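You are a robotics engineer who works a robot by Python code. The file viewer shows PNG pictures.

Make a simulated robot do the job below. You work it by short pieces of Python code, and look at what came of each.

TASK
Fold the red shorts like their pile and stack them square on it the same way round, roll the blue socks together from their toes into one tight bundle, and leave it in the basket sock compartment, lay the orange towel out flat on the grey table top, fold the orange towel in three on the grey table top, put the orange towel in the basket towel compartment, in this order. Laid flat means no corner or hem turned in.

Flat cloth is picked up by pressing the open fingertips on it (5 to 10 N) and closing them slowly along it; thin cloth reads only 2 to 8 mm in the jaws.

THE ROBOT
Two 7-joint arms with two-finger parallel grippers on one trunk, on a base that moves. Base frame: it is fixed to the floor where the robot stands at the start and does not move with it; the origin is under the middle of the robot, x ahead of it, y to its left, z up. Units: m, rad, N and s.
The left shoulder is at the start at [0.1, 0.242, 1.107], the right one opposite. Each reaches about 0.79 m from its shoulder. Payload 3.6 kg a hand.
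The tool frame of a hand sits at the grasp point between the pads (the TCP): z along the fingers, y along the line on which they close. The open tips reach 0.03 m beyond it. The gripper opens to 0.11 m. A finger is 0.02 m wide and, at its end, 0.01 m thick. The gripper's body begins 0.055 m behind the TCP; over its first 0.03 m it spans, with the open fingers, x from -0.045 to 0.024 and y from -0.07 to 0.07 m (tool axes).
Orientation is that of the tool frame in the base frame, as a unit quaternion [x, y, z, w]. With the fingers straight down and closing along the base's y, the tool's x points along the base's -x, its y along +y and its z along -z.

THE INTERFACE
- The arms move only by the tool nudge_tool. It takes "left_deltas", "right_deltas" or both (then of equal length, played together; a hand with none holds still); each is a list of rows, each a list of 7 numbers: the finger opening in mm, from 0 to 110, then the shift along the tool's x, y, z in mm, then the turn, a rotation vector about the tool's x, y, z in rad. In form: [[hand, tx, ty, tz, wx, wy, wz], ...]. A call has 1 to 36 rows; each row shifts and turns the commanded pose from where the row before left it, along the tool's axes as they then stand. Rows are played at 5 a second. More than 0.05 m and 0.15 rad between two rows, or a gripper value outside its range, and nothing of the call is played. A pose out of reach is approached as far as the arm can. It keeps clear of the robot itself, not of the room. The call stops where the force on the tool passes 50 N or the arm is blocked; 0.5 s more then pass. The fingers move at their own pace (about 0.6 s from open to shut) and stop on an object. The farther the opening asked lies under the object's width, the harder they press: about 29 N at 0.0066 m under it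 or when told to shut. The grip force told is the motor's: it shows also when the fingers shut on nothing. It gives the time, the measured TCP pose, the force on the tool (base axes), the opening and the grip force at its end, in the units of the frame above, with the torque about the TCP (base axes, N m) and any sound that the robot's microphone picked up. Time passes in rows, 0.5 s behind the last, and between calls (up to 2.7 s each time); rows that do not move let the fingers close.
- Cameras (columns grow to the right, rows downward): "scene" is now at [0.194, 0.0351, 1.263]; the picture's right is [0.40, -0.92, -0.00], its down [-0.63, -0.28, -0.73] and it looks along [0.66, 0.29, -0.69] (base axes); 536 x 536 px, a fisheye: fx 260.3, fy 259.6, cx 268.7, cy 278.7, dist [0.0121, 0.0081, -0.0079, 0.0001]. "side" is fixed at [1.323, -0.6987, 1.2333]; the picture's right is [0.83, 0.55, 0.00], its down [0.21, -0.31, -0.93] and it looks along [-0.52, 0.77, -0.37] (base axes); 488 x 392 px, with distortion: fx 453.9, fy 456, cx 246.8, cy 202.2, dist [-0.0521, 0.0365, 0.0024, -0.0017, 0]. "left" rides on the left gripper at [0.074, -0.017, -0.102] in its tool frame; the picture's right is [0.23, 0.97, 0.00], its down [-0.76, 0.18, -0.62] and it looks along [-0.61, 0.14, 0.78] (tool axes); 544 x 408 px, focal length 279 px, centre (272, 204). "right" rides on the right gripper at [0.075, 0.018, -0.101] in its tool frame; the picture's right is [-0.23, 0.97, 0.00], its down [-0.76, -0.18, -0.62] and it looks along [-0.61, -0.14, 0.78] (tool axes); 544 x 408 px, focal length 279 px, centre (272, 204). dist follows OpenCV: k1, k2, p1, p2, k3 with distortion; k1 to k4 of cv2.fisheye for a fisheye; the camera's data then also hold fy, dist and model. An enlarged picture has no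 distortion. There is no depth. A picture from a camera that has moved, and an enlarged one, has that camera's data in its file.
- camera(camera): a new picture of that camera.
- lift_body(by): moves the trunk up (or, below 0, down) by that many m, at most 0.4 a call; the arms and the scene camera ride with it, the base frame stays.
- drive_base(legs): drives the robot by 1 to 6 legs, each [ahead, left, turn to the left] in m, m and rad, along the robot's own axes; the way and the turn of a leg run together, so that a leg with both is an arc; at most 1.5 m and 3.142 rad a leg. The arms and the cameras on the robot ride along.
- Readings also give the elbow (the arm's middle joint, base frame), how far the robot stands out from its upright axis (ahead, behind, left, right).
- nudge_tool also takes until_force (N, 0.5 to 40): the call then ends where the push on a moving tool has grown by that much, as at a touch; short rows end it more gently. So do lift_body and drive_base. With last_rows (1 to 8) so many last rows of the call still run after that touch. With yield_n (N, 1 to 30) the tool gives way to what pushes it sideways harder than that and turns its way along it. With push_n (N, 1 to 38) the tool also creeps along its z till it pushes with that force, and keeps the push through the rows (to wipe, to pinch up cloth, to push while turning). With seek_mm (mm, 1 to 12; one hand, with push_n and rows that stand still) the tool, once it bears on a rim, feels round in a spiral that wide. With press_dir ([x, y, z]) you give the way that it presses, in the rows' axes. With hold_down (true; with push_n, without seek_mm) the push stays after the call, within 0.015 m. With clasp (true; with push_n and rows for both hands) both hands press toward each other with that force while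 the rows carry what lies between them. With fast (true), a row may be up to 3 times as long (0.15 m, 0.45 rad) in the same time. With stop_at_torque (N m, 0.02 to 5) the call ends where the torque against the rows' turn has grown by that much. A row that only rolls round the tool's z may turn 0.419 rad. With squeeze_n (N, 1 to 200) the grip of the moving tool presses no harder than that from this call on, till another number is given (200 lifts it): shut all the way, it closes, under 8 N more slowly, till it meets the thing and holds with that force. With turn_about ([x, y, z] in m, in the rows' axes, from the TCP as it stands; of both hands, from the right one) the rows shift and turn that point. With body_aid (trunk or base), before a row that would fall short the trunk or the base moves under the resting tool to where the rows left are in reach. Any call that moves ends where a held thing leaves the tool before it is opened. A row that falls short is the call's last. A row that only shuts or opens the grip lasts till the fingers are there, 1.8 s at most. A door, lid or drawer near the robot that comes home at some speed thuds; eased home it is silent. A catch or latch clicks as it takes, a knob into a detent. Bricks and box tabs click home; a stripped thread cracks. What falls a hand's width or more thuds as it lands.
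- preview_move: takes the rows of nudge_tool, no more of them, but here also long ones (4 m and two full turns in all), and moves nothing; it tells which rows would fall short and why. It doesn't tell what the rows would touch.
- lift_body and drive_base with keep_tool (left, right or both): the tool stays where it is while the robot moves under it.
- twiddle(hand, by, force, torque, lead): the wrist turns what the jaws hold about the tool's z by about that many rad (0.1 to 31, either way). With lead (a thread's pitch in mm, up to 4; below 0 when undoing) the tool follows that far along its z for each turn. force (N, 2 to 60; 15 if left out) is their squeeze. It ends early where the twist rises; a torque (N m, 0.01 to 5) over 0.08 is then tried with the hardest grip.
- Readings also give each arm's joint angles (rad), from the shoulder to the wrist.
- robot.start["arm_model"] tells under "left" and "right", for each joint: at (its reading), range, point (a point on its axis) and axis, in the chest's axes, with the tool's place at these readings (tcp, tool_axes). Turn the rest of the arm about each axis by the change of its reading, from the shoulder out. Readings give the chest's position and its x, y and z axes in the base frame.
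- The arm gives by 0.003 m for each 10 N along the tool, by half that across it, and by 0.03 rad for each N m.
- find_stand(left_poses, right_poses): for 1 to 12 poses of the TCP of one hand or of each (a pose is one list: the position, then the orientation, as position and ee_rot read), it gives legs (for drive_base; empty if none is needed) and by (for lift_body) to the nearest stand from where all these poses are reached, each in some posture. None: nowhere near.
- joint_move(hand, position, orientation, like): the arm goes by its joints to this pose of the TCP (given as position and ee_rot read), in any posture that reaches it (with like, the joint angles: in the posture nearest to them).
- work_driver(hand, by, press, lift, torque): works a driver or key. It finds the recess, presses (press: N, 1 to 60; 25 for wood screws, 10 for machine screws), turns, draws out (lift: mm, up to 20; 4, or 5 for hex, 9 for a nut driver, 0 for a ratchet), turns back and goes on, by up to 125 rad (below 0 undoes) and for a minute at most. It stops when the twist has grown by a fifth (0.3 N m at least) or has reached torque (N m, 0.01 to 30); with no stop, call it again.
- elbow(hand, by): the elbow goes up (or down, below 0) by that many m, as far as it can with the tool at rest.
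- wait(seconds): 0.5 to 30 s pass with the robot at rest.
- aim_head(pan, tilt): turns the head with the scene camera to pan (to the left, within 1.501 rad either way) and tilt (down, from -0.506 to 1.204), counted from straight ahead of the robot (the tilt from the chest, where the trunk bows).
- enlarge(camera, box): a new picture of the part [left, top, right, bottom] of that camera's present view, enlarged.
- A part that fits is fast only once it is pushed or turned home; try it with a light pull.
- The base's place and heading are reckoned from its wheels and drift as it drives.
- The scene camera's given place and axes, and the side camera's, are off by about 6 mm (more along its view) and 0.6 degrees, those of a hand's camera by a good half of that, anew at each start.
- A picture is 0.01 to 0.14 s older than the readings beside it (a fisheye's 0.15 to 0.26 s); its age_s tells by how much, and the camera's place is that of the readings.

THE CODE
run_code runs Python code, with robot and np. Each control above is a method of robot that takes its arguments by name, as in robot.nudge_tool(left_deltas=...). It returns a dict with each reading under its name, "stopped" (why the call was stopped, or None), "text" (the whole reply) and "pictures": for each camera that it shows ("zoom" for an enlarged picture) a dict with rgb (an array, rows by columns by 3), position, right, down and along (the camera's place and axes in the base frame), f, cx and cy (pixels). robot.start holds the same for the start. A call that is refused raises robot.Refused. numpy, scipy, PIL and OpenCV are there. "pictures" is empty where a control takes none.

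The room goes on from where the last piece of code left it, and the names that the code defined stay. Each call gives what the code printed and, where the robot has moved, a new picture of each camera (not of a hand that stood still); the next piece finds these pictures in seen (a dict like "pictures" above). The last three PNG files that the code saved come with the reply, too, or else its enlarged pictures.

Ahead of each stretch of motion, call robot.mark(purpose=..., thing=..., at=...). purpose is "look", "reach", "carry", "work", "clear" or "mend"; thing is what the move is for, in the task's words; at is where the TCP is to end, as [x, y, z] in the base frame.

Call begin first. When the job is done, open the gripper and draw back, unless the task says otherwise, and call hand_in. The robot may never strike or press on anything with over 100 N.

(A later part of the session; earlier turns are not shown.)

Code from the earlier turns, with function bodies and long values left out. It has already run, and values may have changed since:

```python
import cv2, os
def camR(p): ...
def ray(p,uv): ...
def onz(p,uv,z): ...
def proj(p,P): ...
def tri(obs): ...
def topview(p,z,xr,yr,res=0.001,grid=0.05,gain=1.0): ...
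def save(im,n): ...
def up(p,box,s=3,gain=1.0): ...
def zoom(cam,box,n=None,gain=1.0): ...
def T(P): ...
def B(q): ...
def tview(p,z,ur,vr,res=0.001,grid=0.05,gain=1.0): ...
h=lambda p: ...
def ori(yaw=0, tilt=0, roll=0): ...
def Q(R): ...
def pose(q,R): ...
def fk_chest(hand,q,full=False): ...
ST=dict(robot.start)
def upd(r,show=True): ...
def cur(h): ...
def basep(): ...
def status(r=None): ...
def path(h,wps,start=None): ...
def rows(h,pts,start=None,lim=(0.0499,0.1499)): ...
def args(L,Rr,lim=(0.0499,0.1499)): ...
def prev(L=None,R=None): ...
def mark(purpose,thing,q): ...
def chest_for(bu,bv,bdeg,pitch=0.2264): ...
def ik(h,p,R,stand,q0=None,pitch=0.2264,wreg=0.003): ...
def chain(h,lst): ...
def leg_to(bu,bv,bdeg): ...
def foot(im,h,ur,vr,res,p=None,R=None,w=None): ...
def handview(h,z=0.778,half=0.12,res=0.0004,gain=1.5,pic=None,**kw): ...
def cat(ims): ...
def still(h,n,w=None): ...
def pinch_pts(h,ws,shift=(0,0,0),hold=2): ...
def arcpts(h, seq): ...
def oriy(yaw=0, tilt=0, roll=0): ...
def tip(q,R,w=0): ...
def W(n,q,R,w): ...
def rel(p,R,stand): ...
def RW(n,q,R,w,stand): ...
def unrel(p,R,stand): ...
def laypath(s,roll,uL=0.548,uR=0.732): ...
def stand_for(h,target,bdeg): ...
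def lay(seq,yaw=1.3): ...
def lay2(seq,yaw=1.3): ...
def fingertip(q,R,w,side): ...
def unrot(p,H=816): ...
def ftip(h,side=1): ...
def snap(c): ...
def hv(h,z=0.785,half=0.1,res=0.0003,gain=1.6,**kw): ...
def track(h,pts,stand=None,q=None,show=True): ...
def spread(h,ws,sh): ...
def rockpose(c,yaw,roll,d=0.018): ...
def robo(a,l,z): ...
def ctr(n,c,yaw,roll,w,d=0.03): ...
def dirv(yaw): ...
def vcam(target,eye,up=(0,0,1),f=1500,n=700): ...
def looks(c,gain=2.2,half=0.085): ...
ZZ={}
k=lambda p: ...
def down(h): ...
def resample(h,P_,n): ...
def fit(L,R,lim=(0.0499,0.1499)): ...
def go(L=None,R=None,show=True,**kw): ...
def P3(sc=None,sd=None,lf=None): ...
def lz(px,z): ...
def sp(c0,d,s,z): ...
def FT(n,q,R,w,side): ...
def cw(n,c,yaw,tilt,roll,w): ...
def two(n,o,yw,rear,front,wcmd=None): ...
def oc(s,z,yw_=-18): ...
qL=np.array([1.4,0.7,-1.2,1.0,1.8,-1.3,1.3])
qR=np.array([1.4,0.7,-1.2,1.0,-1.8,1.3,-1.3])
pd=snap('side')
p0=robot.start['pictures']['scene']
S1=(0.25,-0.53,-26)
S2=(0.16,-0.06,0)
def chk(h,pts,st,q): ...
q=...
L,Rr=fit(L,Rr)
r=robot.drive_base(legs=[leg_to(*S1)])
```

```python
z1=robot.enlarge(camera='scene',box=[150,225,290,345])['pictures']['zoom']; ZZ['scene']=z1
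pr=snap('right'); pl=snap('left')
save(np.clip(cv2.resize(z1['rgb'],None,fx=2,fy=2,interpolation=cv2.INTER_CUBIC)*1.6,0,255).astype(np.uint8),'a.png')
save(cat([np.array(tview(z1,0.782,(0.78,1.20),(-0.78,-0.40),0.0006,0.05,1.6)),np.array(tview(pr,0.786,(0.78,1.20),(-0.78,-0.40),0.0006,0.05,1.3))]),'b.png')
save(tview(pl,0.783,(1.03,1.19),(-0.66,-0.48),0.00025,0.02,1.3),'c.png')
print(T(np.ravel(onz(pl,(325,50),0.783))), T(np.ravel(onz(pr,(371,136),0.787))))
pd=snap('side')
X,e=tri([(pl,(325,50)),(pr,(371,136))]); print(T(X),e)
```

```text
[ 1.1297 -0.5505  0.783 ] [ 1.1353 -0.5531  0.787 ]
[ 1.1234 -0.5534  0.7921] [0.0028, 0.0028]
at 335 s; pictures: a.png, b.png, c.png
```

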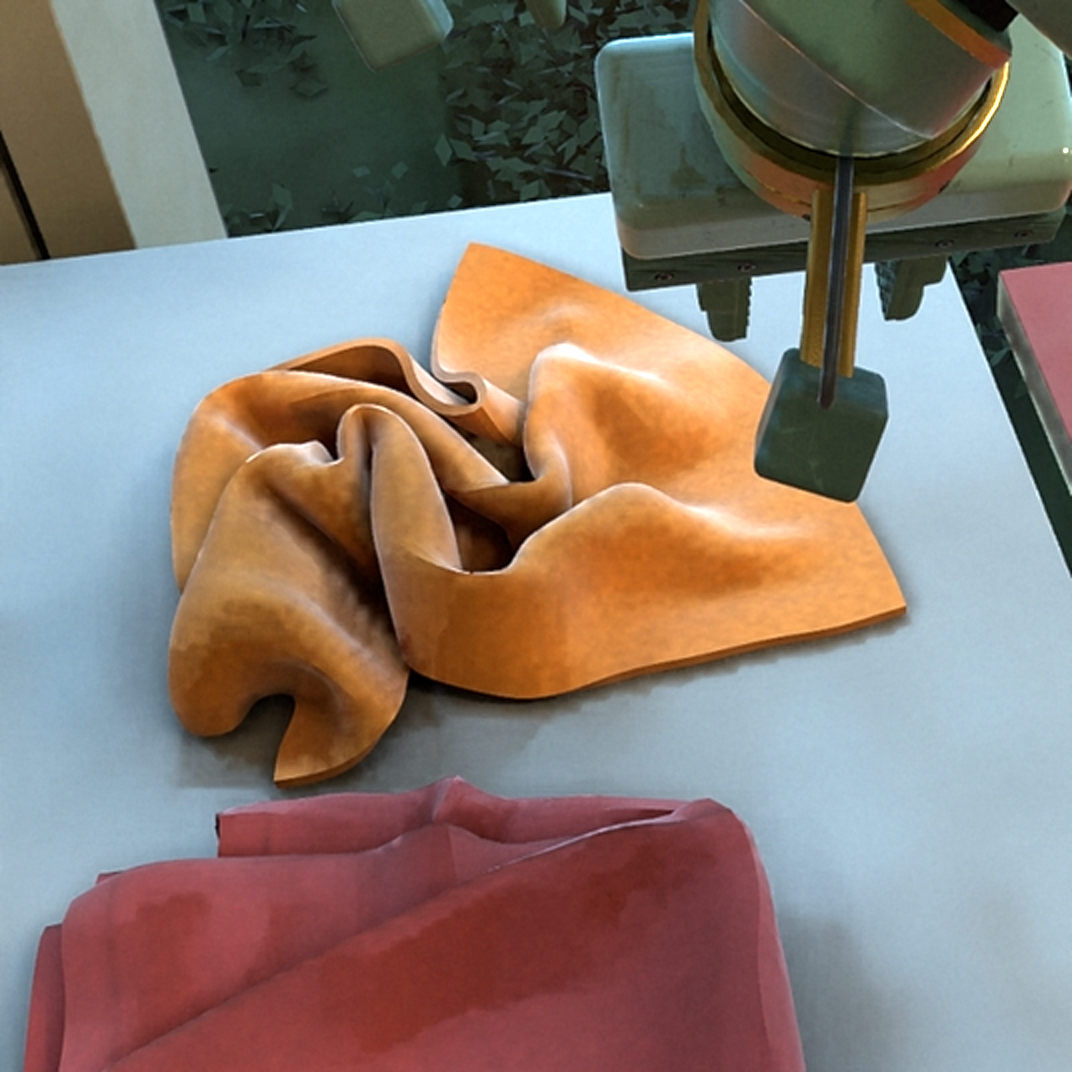

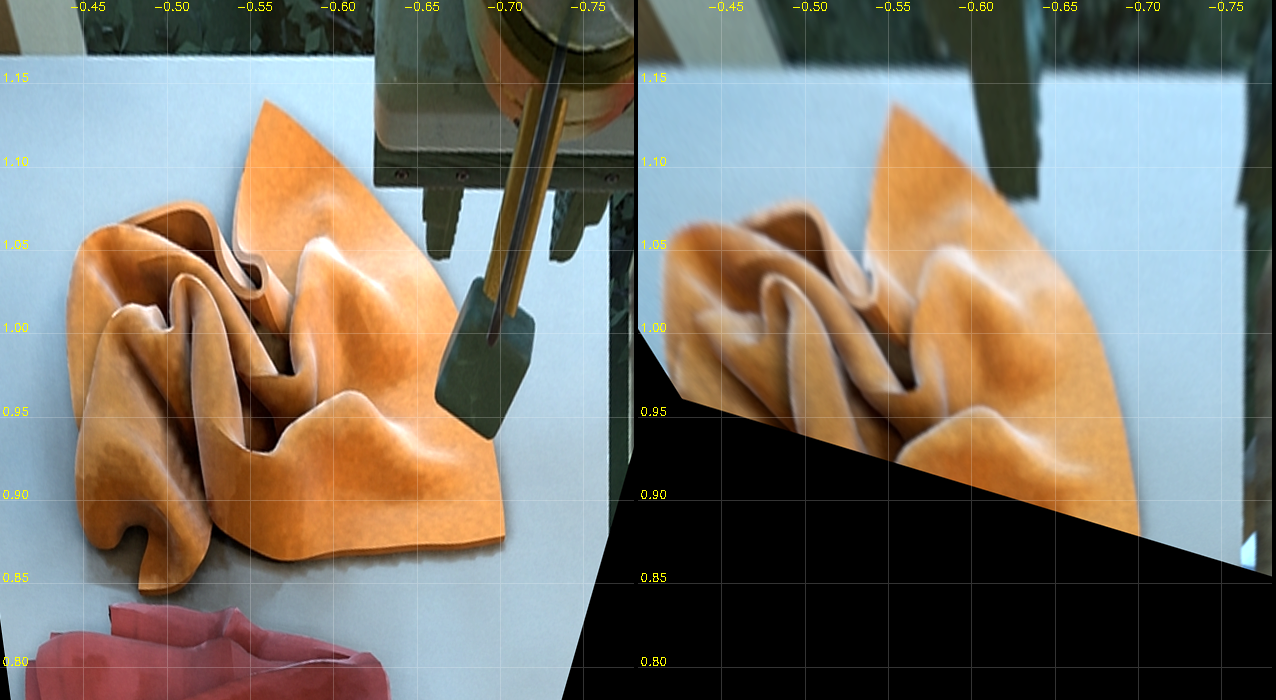

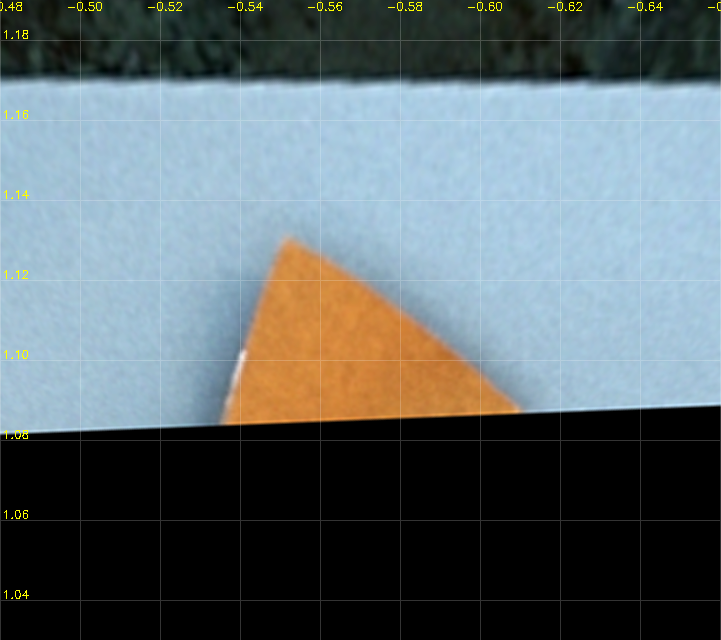

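```python
RL=oriy(0,34,0); RR_=oriy(3,34,0)
L=path('left',[W(4,(1.092,-0.562,0.86),oriy(-6,34,0),38),W(4,(1.099,-0.562,0.800),RL,36)])
Rr=path('right',[W(4,(0.896,-0.674,0.86),RR_,38),W(4,(0.902,-0.676,0.804),RR_,36)])
mark('reach','orange towel',L[-1][0])
prev(L,Rr); r=go(L,Rr); print(r['stopped'])
save(cat([np.array(hv('left',0.785,0.06,0.0002,1.4)),np.array(hv('right',0.787,0.06,0.0002,1.4))]),'a.png')
zoom('side',[100,240,440,392],'b.png',1.6)
```

```text
PREVIEW: every row is in reach
  > left joints allow a turn about the tool's z of: [4.189, -1.92]
  > right joints allow a turn about the tool's z of: [5.934, -0.349]
left p [ 1.0808 -0.5626  0.8305] z [ 0.56  0.   -0.83] y [-0.  1.  0.] w 0.0372 gf 0.0 F [-0.2 -0.   0.1] q [ 1.4   0.45 -1.06  0.79  1.03 -1.31  1.2 ] elb [ 0.74 -0.39  1.01]
right p [ 0.8847 -0.6782  0.8344] z [ 0.56  0.02 -0.83] y [-0.05  1.   -0.  ] w 0.0348 gf 0.0 F [ 0.6 -0.6 -0.4] q [ 1.67 -0.29 -1.85  0.8  -2.18  0.99 -2.61] elb [ 0.54 -0.82  1.06]
t 338.1 base [  0.2486  -0.5396 -26.5118] chest [ 0.3191 -0.5753  1.1126]
None
at 338 s; pictures: scene, right, left, side, a.png, b.png
```

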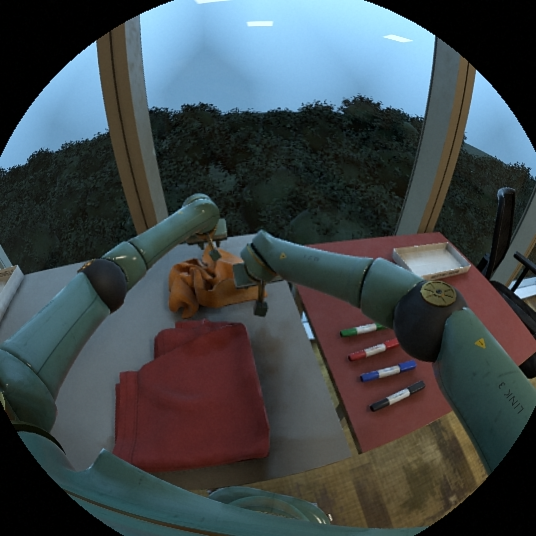

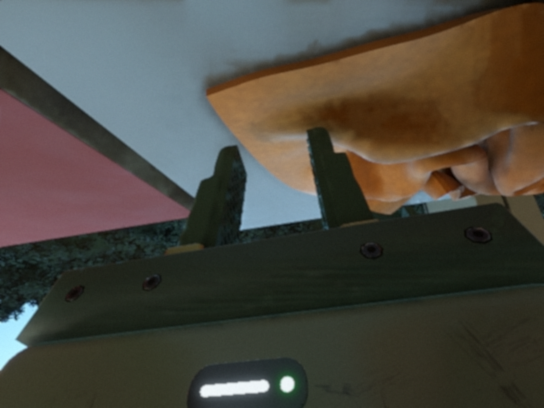

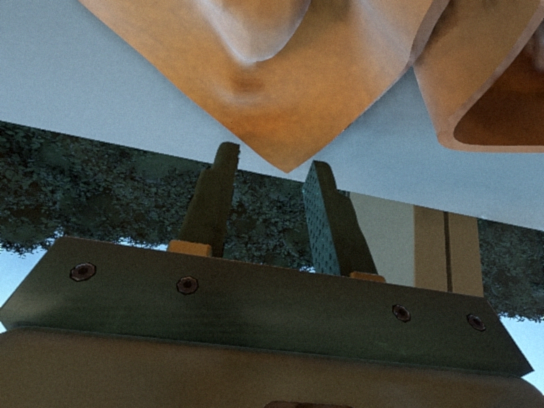

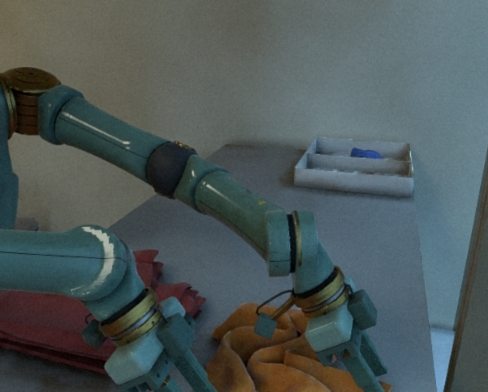

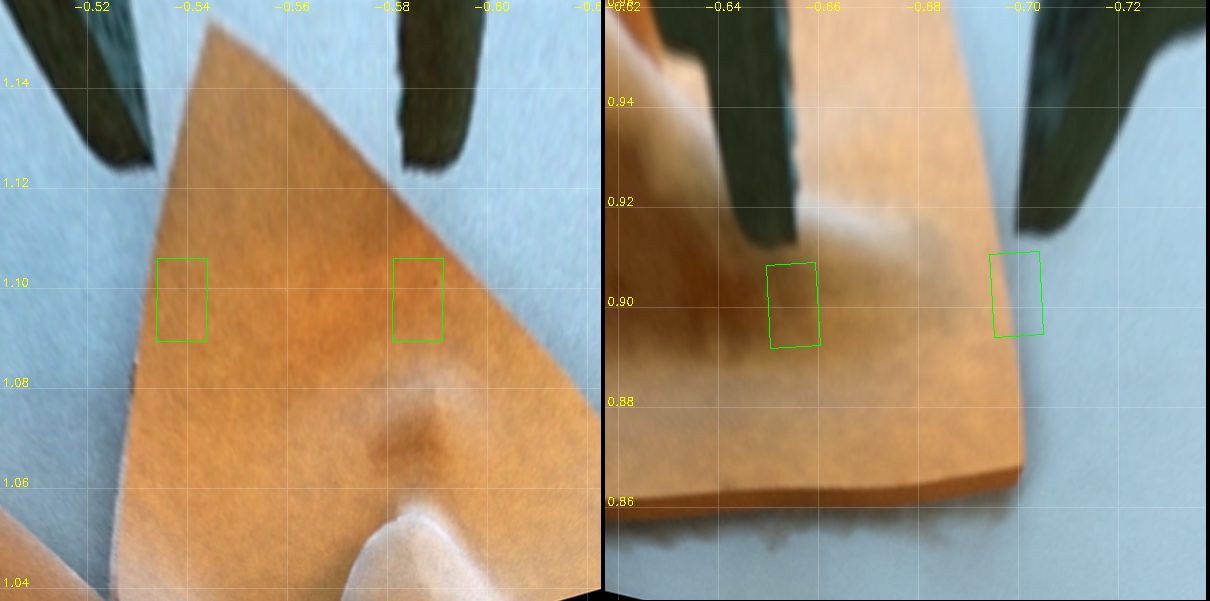

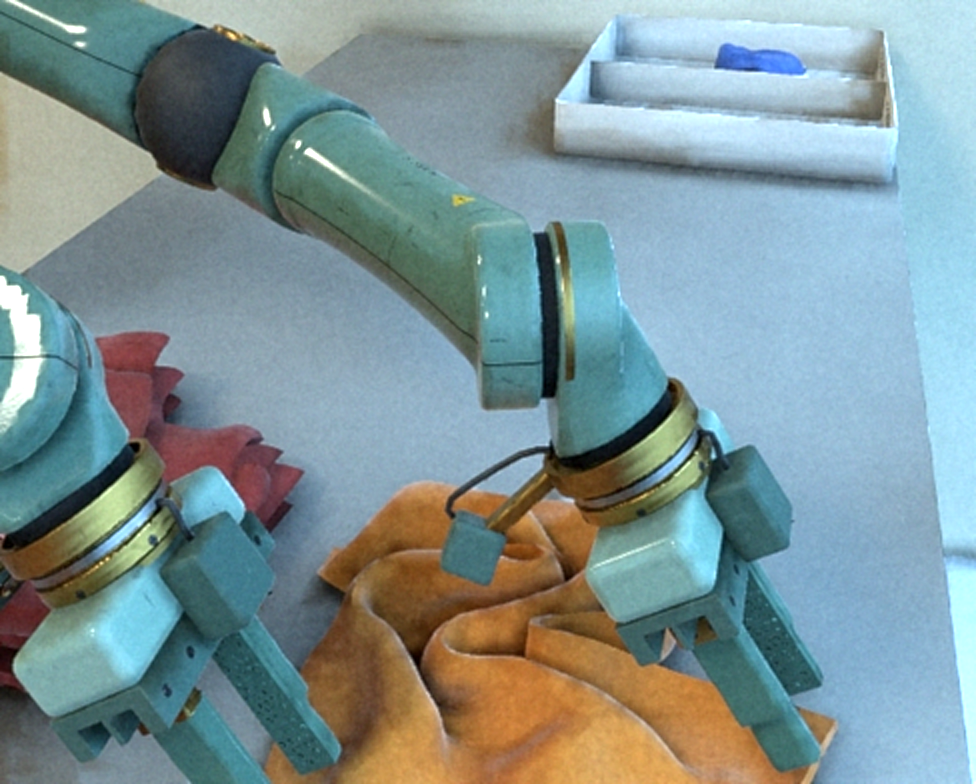

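```python
L=path('left',[W(6,(1.093,-0.566,0.778),RL,36)]); Rr=path('right',[W(6,(0.896,-0.674,0.782),RR_,36)])
r=go(L,Rr,until_force=2.5); print(r['stopped'])
L=still('left',5)+pinch_pts('left',(30,24,18,12,6,0),hold=2); Rr=still('right',5)+pinch_pts('right',(30,24,18,12,6,0),hold=2)
r=go(L,Rr,push_n=7,press_dir=down('left'),squeeze_n=20); print(r['stopped'])
save(cat([np.clip(cv2.resize(snap(h_)['rgb'],None,fx=1.3,fy=1.3,interpolation=cv2.INTER_CUBIC)*1.4,0,255).astype(np.uint8) for h_ in('left','right')]),'a.png')
```

```text
STOPPED: stopped in row 6 (right hand): the force on the tool changed by as much as was asked; the commanded pose now lies on the row's line, as far along as the tool got
  > left joints allow a turn about the tool's z of: [4.189, -1.92]
  > right joints allow a turn about the tool's z of: [5.76, -0.524]
  > stopped in row 6 (right hand): the force on the tool changed by as much as was asked; the commanded pose now lies on the row's line, as far along as the tool got
left p [ 1.0762 -0.5654  0.8129] z [ 0.56  0.   -0.83] y [-0.  1.  0.] w 0.0343 gf 0.2 F [-0.2 -0.4  1.2] q [ 1.37  0.44 -1.06  0.78  1.   -1.28  1.2 ] elb [ 0.74 -0.39  1.  ]
right p [ 0.8801 -0.6758  0.8163] z [ 0.56  0.03 -0.83] y [-0.05  1.    0.  ] w 0.0348 gf 0.1 F [-0.2  0.4  1.6] q [ 1.64 -0.29 -1.87  0.81 -2.2   0.96 -2.57] elb [ 0.53 -0.83  1.05]
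t 339.9 base [  0.2486  -0.5396 -26.5118] chest [ 0.3189 -0.5752  1.1126]
stopped in row 6 (right hand): the force on the tool changed by as much as was asked; the commanded pose now lies on the row's line, as far along as the tool got
  > left joints allow a turn about the tool's z of: [4.189, -1.92]
  > right joints allow a turn about the tool's z of: [5.76, -0.524]
left p [ 1.0769 -0.5653  0.8113] z [ 0.56 -0.   -0.83] y [0. 1. 0.] w 0.0043 gf 17.5 F [-0.2  0.1  6.3] q [ 1.37  0.43 -1.06  0.76  1.   -1.26  1.19] elb [ 0.74 -0.4   1.  ]
right p [ 0.8798 -0.676   0.8154] z [ 0.57  0.04 -0.82] y [-0.06  1.    0.  ] w 0.0043 gf 18.0 F [-0.5 -0.4  7.5] q [ 1.63 -0.28 -1.87  0.81 -2.21  0.94 -2.57] elb [ 0.53 -0.83  1.05]
t 343.4 base [  0.2486  -0.5396 -26.5118] chest [ 0.3177 -0.5747  1.1128]
None
at 343 s; pictures: scene, right, left, side, a.png
```

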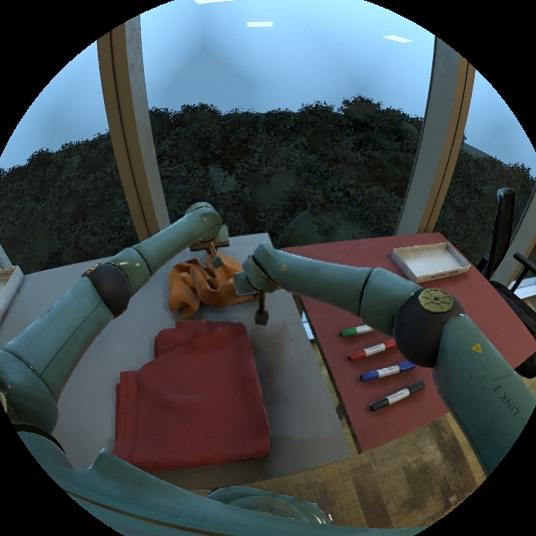

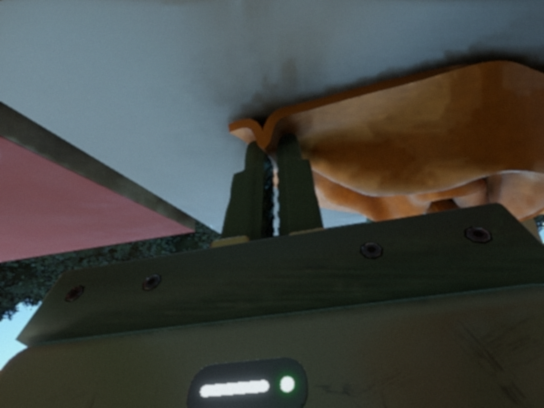

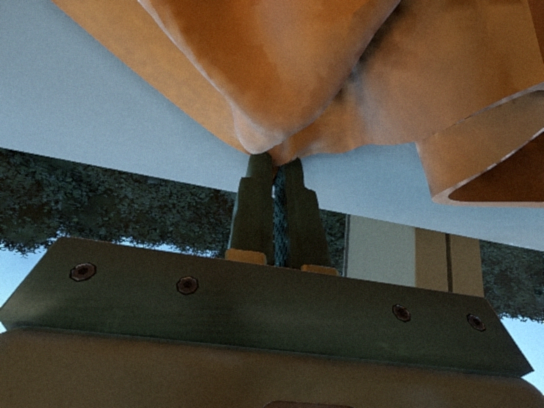

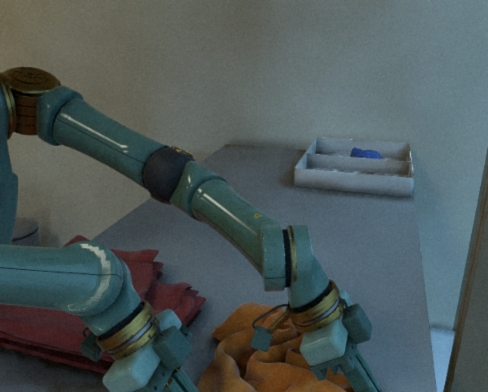

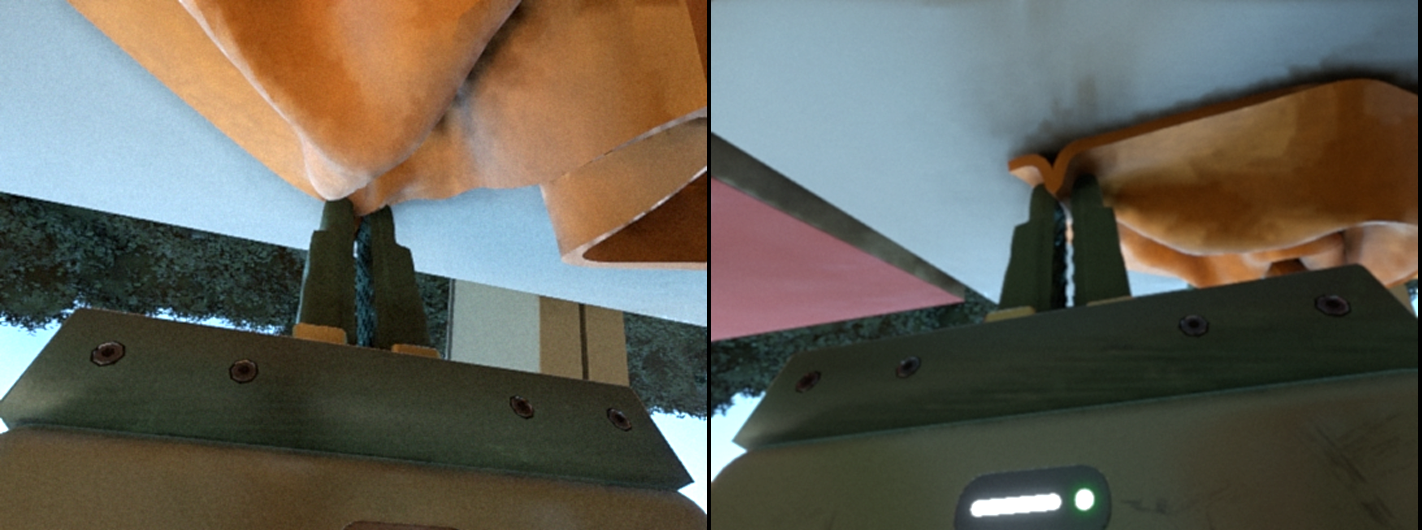

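```python
def TW(n,c,a,w=0): R_=oriy(*a); return (n,np.array(c,float)-0.03*T(R_[:,2]),R_,w)
L=path('left',[TW(4,(1.092,-0.560,0.85),(-2,38,0)),TW(7,(1.085,-0.515,1.08),(-10,58,0)),TW(8,(1.06,-0.47,1.37),(-14,80,0))])
Rr=path('right',[TW(4,(0.900,-0.672,0.85),(3,38,0)),TW(7,(0.912,-0.655,1.08),(3,58,0)),TW(8,(0.918,-0.645,1.37),(2,80,0))])
mark('work','orange towel',L[-1][0])
L,Rr=fit(L,Rr); prev(L,Rr); r=go(L,Rr); print(r['stopped'])
```

```text
PREVIEW: every row is in reach
  > left joints allow a turn about the tool's z of: [4.014, -4.014]
  > right joints allow a turn about the tool's z of: [5.76, -0.524]
left p [ 1.0339 -0.4617  1.3719] z [ 0.96 -0.24 -0.18] y [ 0.24  0.97 -0.  ] w 0.0043 gf 18.1 F [-0.5 -0.5 -0.7] q [ 1.98  0.79 -0.76  1.35  1.13 -1.56  0.91] elb [ 0.74 -0.28  1.17]
right p [ 0.8926 -0.6438  1.3731] z [ 0.98  0.03 -0.17] y [-0.03  1.   -0.  ] w 0.0043 gf 17.9 F [-0.  -0.1 -0.6] q [ 2.46 -0.29 -1.5   0.73 -2.22  0.97 -2.53] elb [ 0.48 -0.8   1.29]
t 347.7 base [  0.2486  -0.5396 -26.5118] chest [ 0.3194 -0.5749  1.1139]
None
at 348 s; pictures: scene, right, left, side
```

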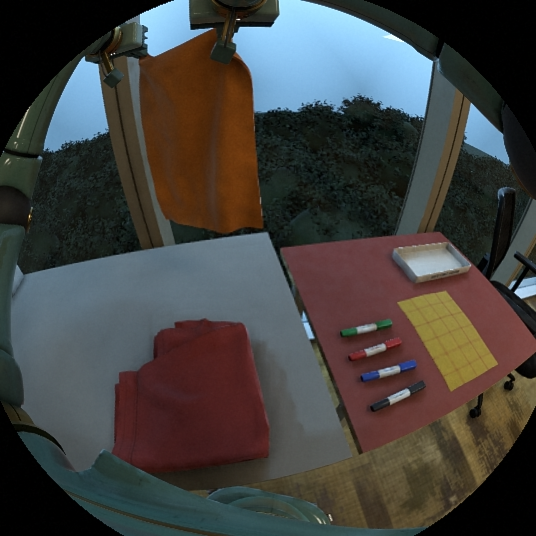

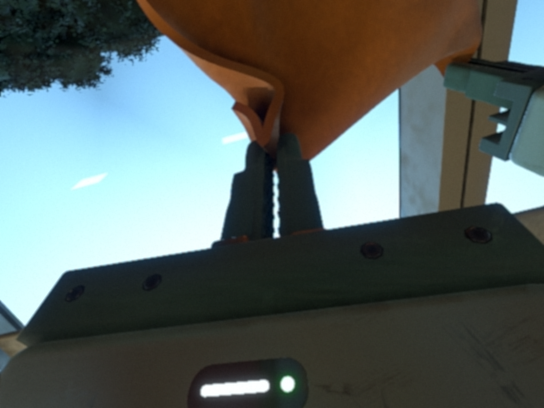

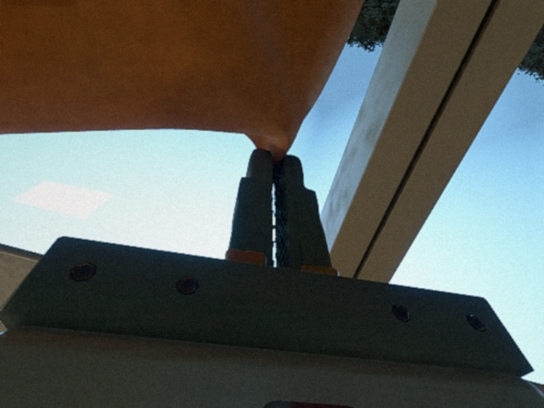

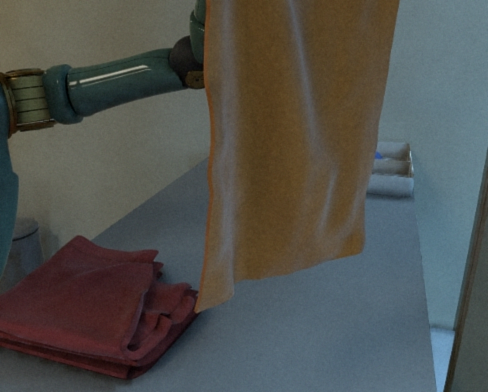

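```python
ps=snap('scene'); pd=snap('side')
for a_,b_ in [((263,230),(197,311)),((160,215),(364,252))]:
    X,e=tri([(ps,a_),(pd,b_)]); print(T(X).round(3),e)
S2=(0.165,-0.02,0)
mark('carry','orange towel',(0.96,0.10,1.31))
r=robot.drive_base(legs=[leg_to(*S2)]); upd(r,False); print(r['stopped'])
L=path('left',[TW(12,(0.985,0.098,1.305),(0,85,0))]); Rr=path('right',[TW(12,(0.985,-0.138,1.309),(0,85,0))])
L,Rr=fit(L,Rr); prev(L,Rr); r=go(L,Rr); print(r['stopped'])
```

```text
[ 0.908 -0.699  0.964] [0.0026, 0.0026]
[ 1.064 -0.457  0.944] [0.0111, 0.0111]
None
PREVIEW: every row is in reach
  > left joints allow a turn about the tool's z of: [4.538, -2.618]
  > right joints allow a turn about the tool's z of: [5.411, -1.222]
left p [0.9549 0.0942 1.3078] z [ 1.   -0.   -0.09] y [ 0.  1. -0.] w 0.0046 gf 18.6 F [ 0.5 -4.2  0.7] q [ 1.95  0.14 -0.99  0.96  0.66 -1.16  1.1 ] elb [0.57 0.25 1.17]
right p [ 0.9558 -0.1379  1.3106] z [ 1.    0.01 -0.08] y [-0.01  1.   -0.  ] w 0.0046 gf 18.9 F [-0.8  4.2 -1.2] q [ 2.31  0.26 -1.8   1.   -2.58  0.91 -2.19] elb [ 0.54 -0.31  1.26]
t 358.0 base [ 0.1646 -0.0169  0.4172] chest [ 0.2484 -0.0178  1.1142]
None
at 358 s; pictures: scene, right, left, side
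```

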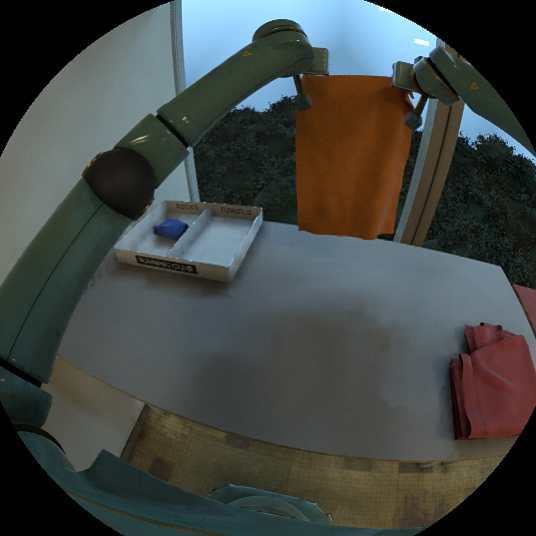

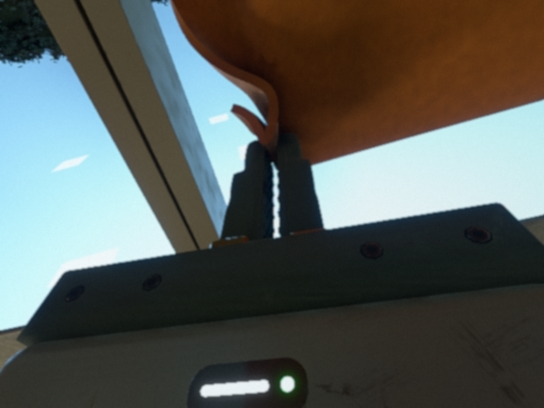

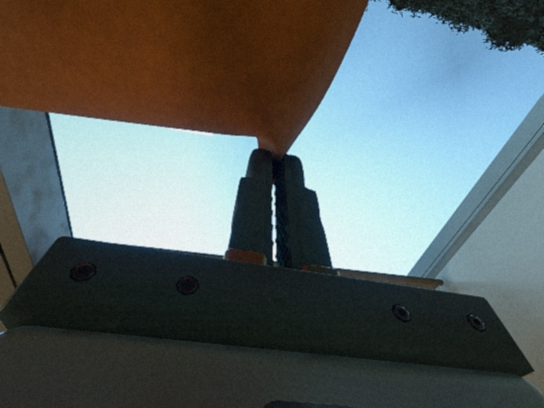

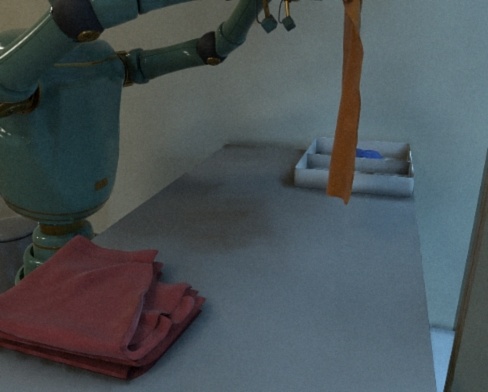

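```python
z1=robot.enlarge(camera='scene',box=[265,55,445,255])['pictures']['zoom']; ZZ['scene']=z1
z2=robot.enlarge(camera='side',box=[270,100,410,225])['pictures']['zoom']; ZZ['side']=z2
save(cat([np.clip(cv2.resize(z_['rgb'],None,fx=1.4,fy=1.4,interpolation=cv2.INTER_CUBIC)*1.8,0,255).astype(np.uint8) for z_ in (z1,z2)]),'a.png')
```

```text
at 361 s; pictures: a.png
```

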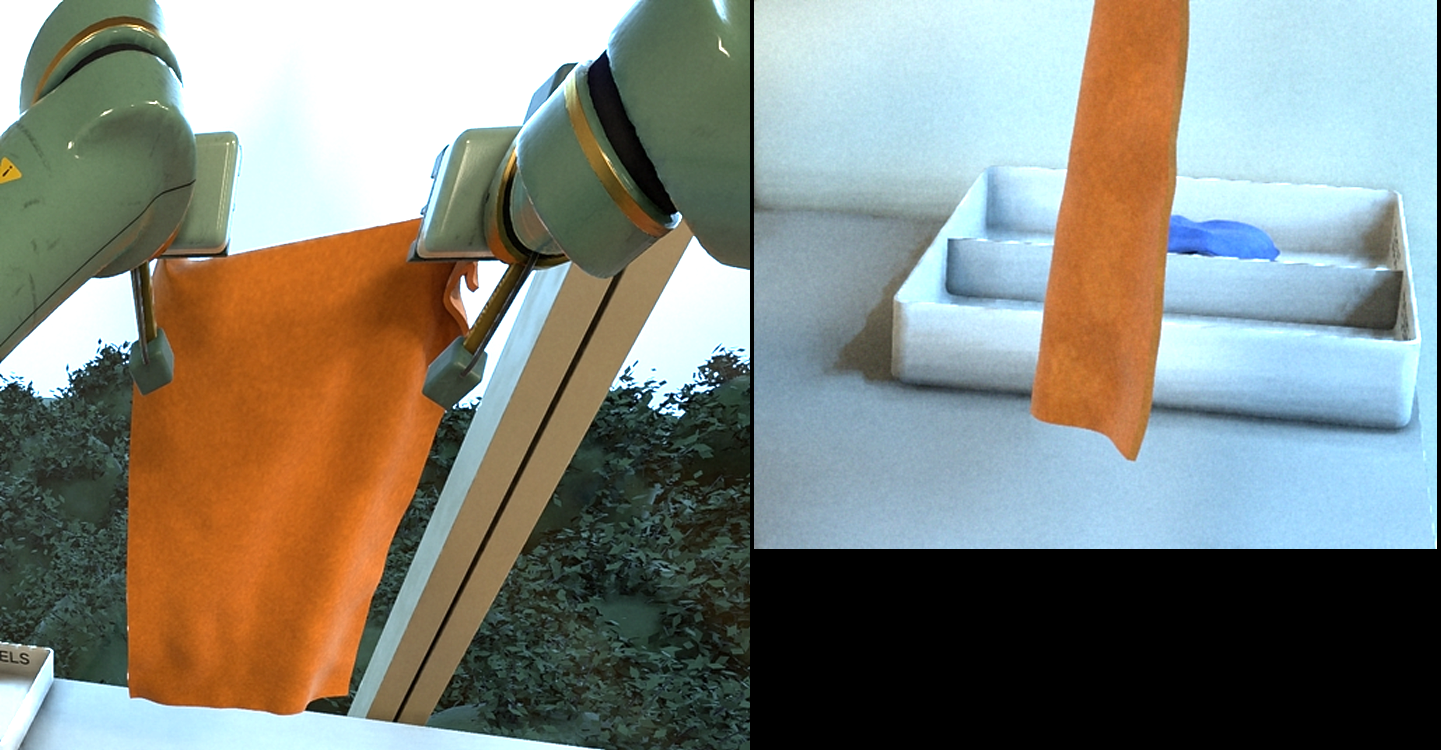

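```python
for a_,b_ in [((131,697),(1032,415)),((347,694),(1134,460))]: print(P3(a_,b_))
wp=[(4,0.995,1.228,84),(3,0.965,1.185,80),(7,0.795,1.025,58),(6,0.64,0.888,38),(4,0.572,0.828,27)]
L=path('left',[TW(n_,(u_,0.093,z_),(0,t_,0)) for n_,u_,z_,t_ in wp]); Rr=path('right',[TW(n_,(u_,-0.135,z_+0.004),(0,t_,0)) for n_,u_,z_,t_ in wp])
mark('work','orange towel',L[-1][0])
L,Rr=fit(L,Rr); prev(L,Rr); r=go(L,Rr); print(r['stopped'])
z1=robot.enlarge(camera='scene',box=[225,255,455,470])['pictures']['zoom']; ZZ['scene']=z1
save(tview(z1,0.78,(0.45,1.05),(-0.25,0.22),0.0007,0.05,1.6),'a.png')
zoom('side',[130,130,370,290],'b.png',1.8)
```

```text
(array([0.9611, 0.0665, 0.8513]), [0.037, 0.037])
(array([ 1.0208, -0.1861,  0.8981]), [0.0041, 0.0041])
PREVIEW: every row is in reach
  > left joints allow a turn about the tool's z of: [5.585, -0.349]
  > right joints allow a turn about the tool's z of: [4.712, -2.269]
left p [0.5593 0.0949 0.8542] z [ 0.46  0.   -0.89] y [-0.01  1.   -0.  ] w 0.0043 gf 17.7 F [ 1.  -3.5  0.4] q [ 1.12  0.57 -1.31  2.45  1.57 -2.5   2.53] elb [0.48 0.37 0.94]
right p [ 0.5578 -0.1292  0.8607] z [ 0.45  0.01 -0.89] y [0.   1.   0.01] w 0.0043 gf 18.3 F [-1.1  3.3  0.2] q [ 2.01  0.48 -2.12  2.48 -2.74  1.64 -1.48] elb [ 0.56 -0.38  1.16]
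t 366.3 base [ 0.1646 -0.0169  0.4172] chest [ 0.2485 -0.0181  1.1136]
None
at 366 s; pictures: scene, right, left, side, a.png, b.png
```

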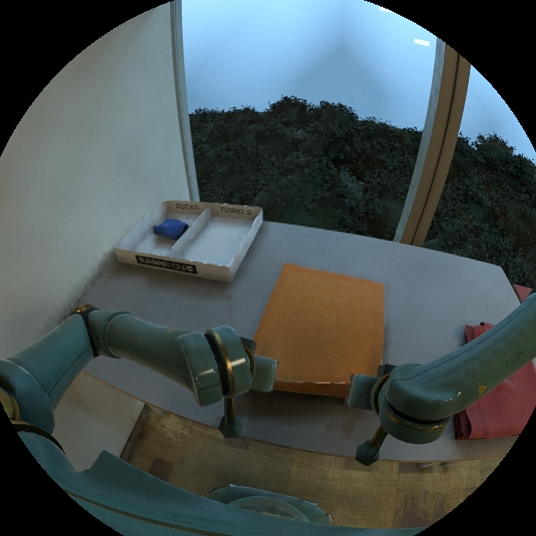

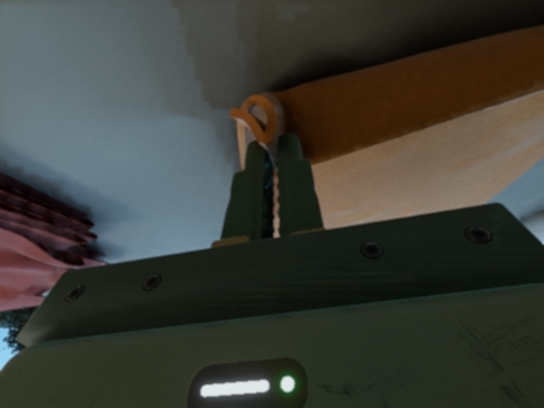

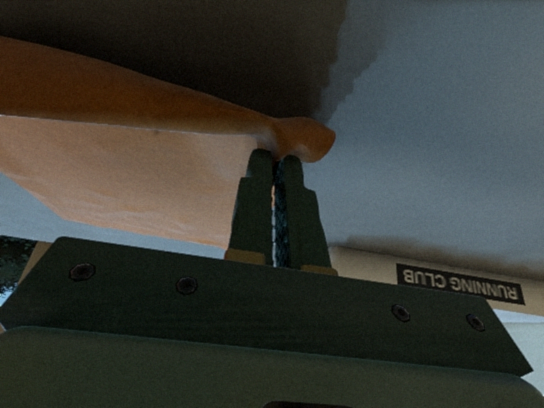

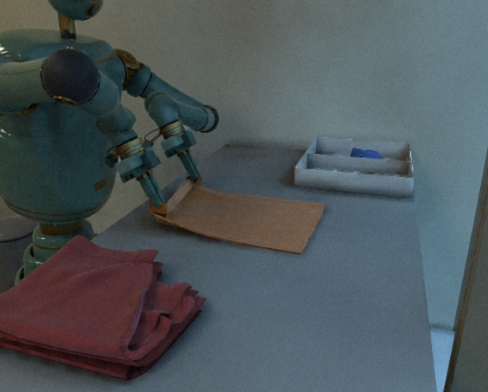

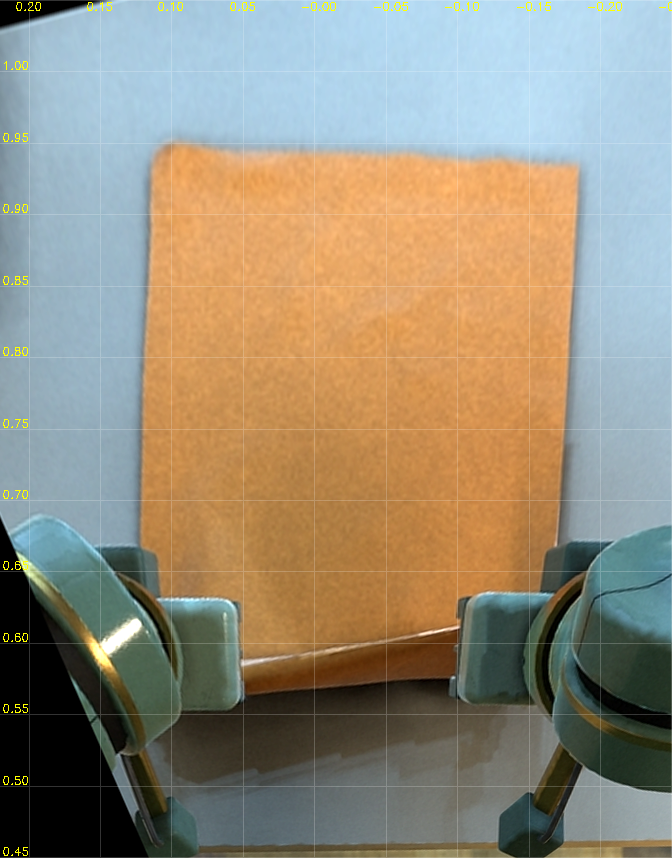

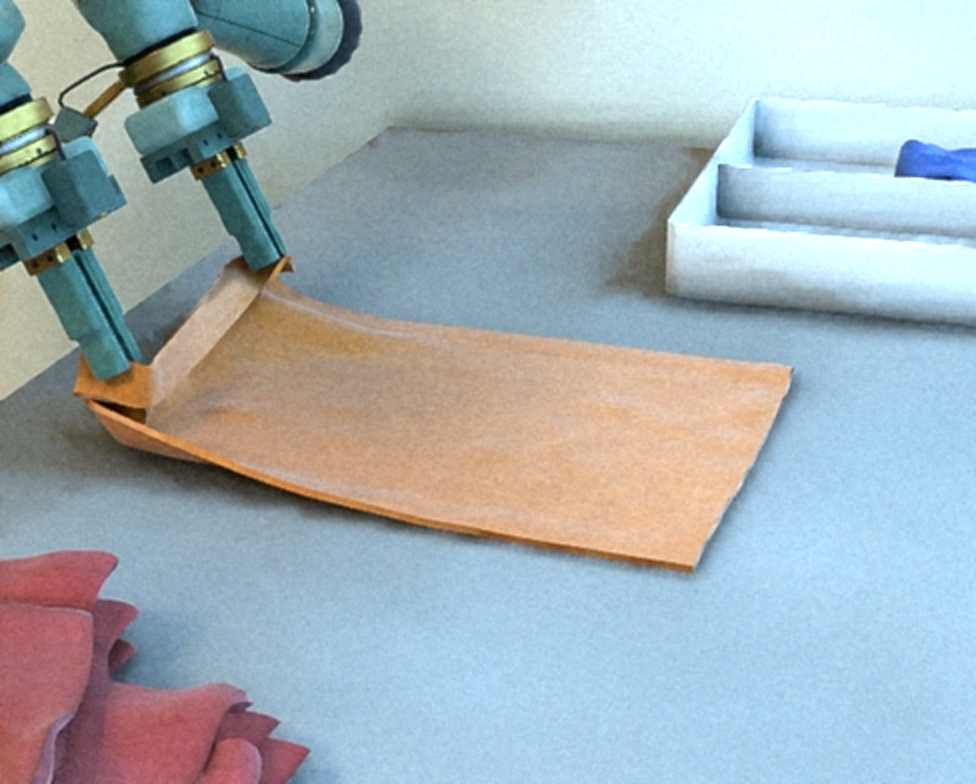

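```python
L=path('left',[TW(2,(0.566,0.089,0.832),(0,24,0),0),TW(3,(0.556,0.092,0.838),(0,18,0),30),TW(4,(0.535,0.104,0.878),(0,0,0),36)])
Rr=path('right',[TW(2,(0.566,-0.129,0.836),(0,24,0),0),TW(3,(0.556,-0.132,0.842),(0,18,0),30),TW(4,(0.535,-0.142,0.882),(0,0,0),36)])
mark('clear','orange towel',L[-1][0])
L,Rr=fit(L,Rr); prev(L,Rr); r=go(L,Rr); print(r['stopped'])
z1=robot.enlarge(camera='scene',box=[225,255,455,470])['pictures']['zoom']; ZZ['scene']=z1
save(tview(z1,0.78,(0.45,1.05),(-0.25,0.22),0.0007,0.05,1.6),'a.png')
zoom('side',[130,130,370,290],'b.png',1.8)
```

```text
PREVIEW: every row is in reach
  > left joints allow a turn about the tool's z of: [5.76, -1.396]
  > right joints allow a turn about the tool's z of: [5.585, -1.047]
left p [0.5355 0.1057 0.9072] z [-0.01  0.   -1.  ] y [-0.  1.  0.] w 0.0360 gf 0.1 F [ 0.1 -0.4 -0.1] q [ 1.45  0.62 -1.26  2.31  2.29 -2.32  2.47] elb [0.52 0.39 1.03]
right p [ 0.5352 -0.1415  0.9113] z [-0. -0. -1.] y [ 0.  1. -0.] w 0.0360 gf 0.2 F [-0.1 -0.3  0. ] q [ 2.07  0.65 -1.89  2.34 -1.98  1.57 -1.94] elb [ 0.53 -0.42  1.17]
t 369.3 base [ 0.1646 -0.0169  0.4172] chest [ 0.2481 -0.018   1.1145]
None
at 369 s; pictures: scene, right, left, side, a.png, b.png
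```

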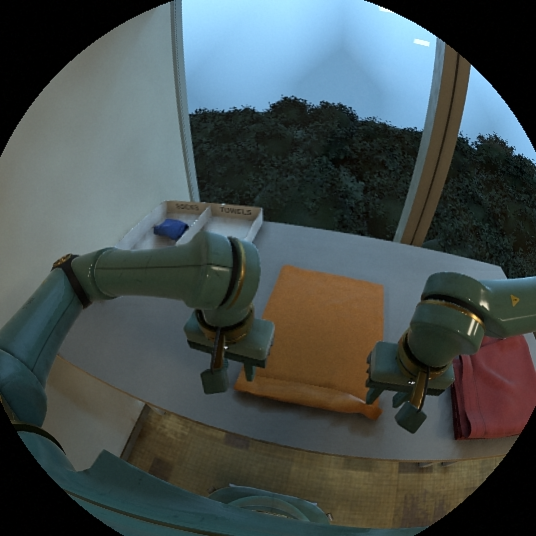

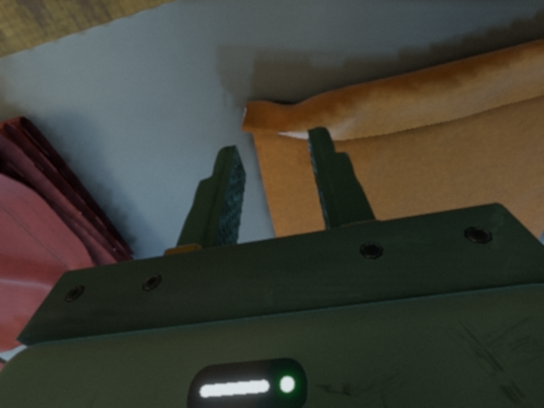

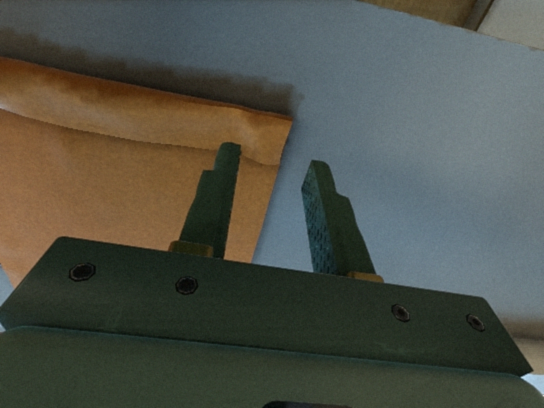

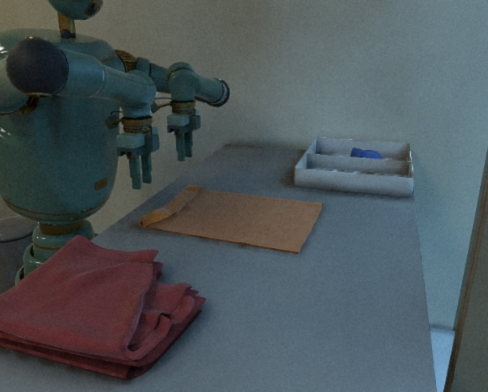

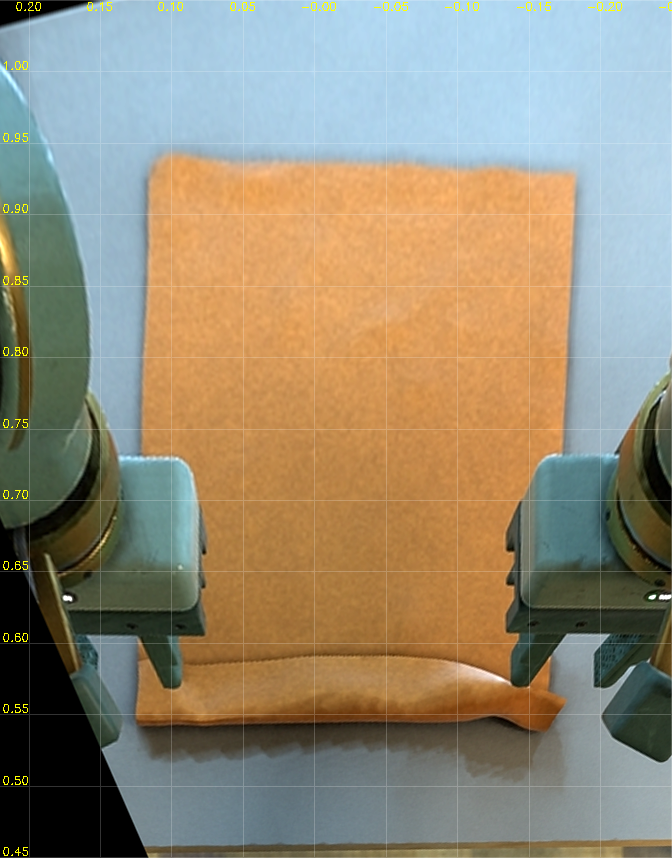

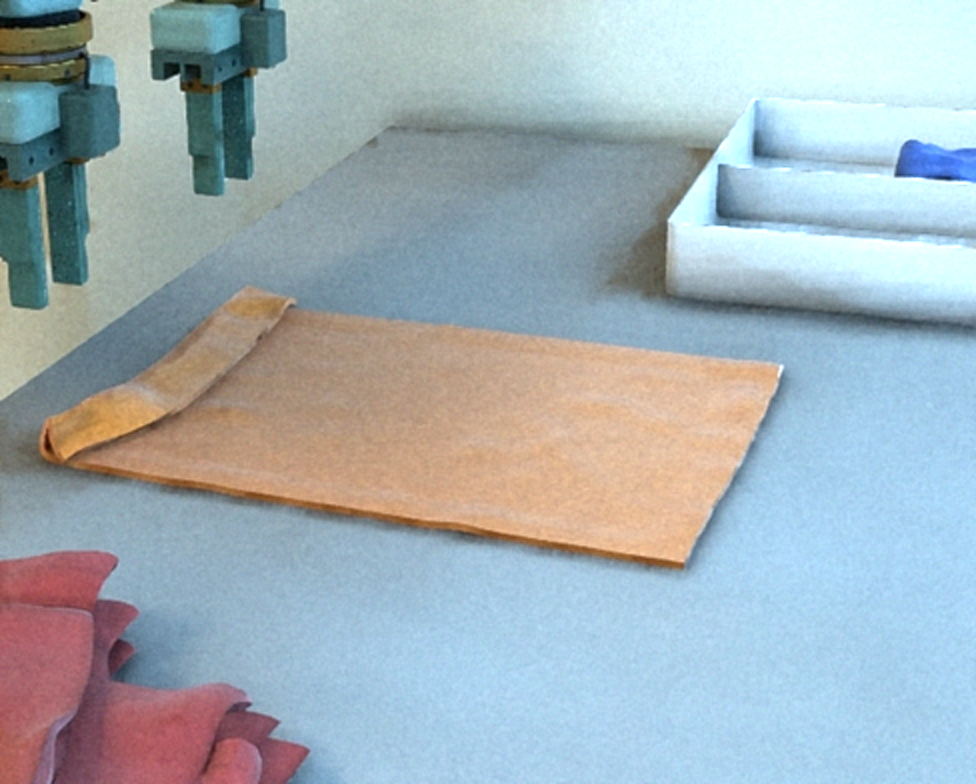

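```python
z2=robot.enlarge(camera='side',box=[130,178,215,240])['pictures']['zoom']; ZZ['side']=z2
z3=robot.enlarge(camera='side',box=[280,185,345,260])['pictures']['zoom']
save(cat([np.clip(cv2.resize(z_['rgb'],None,fx=1.5,fy=1.5,interpolation=cv2.INTER_CUBIC)*2.0,0,255).astype(np.uint8) for z_ in (z2,z3)]),'a.png')
z1=robot.enlarge(camera='scene',box=[228,350,392,440])['pictures']['zoom']; ZZ['scene']=z1
z4=robot.enlarge(camera='scene',box=[265,245,335,305])['pictures']['zoom']
save(cat([np.clip(cv2.resize(z_['rgb'],None,fx=1.4,fy=1.4,interpolation=cv2.INTER_CUBIC)*1.8,0,255).astype(np.uint8) for z_ in (z1,z4)]),'b.png')
save(cat([np.array(hv('left',0.79,0.12,0.0004,1.6)),np.array(hv('right',0.794,0.12,0.0004,1.6))]),'c.png')
```

```text
at 369 s; pictures: a.png, b.png, c.png
```

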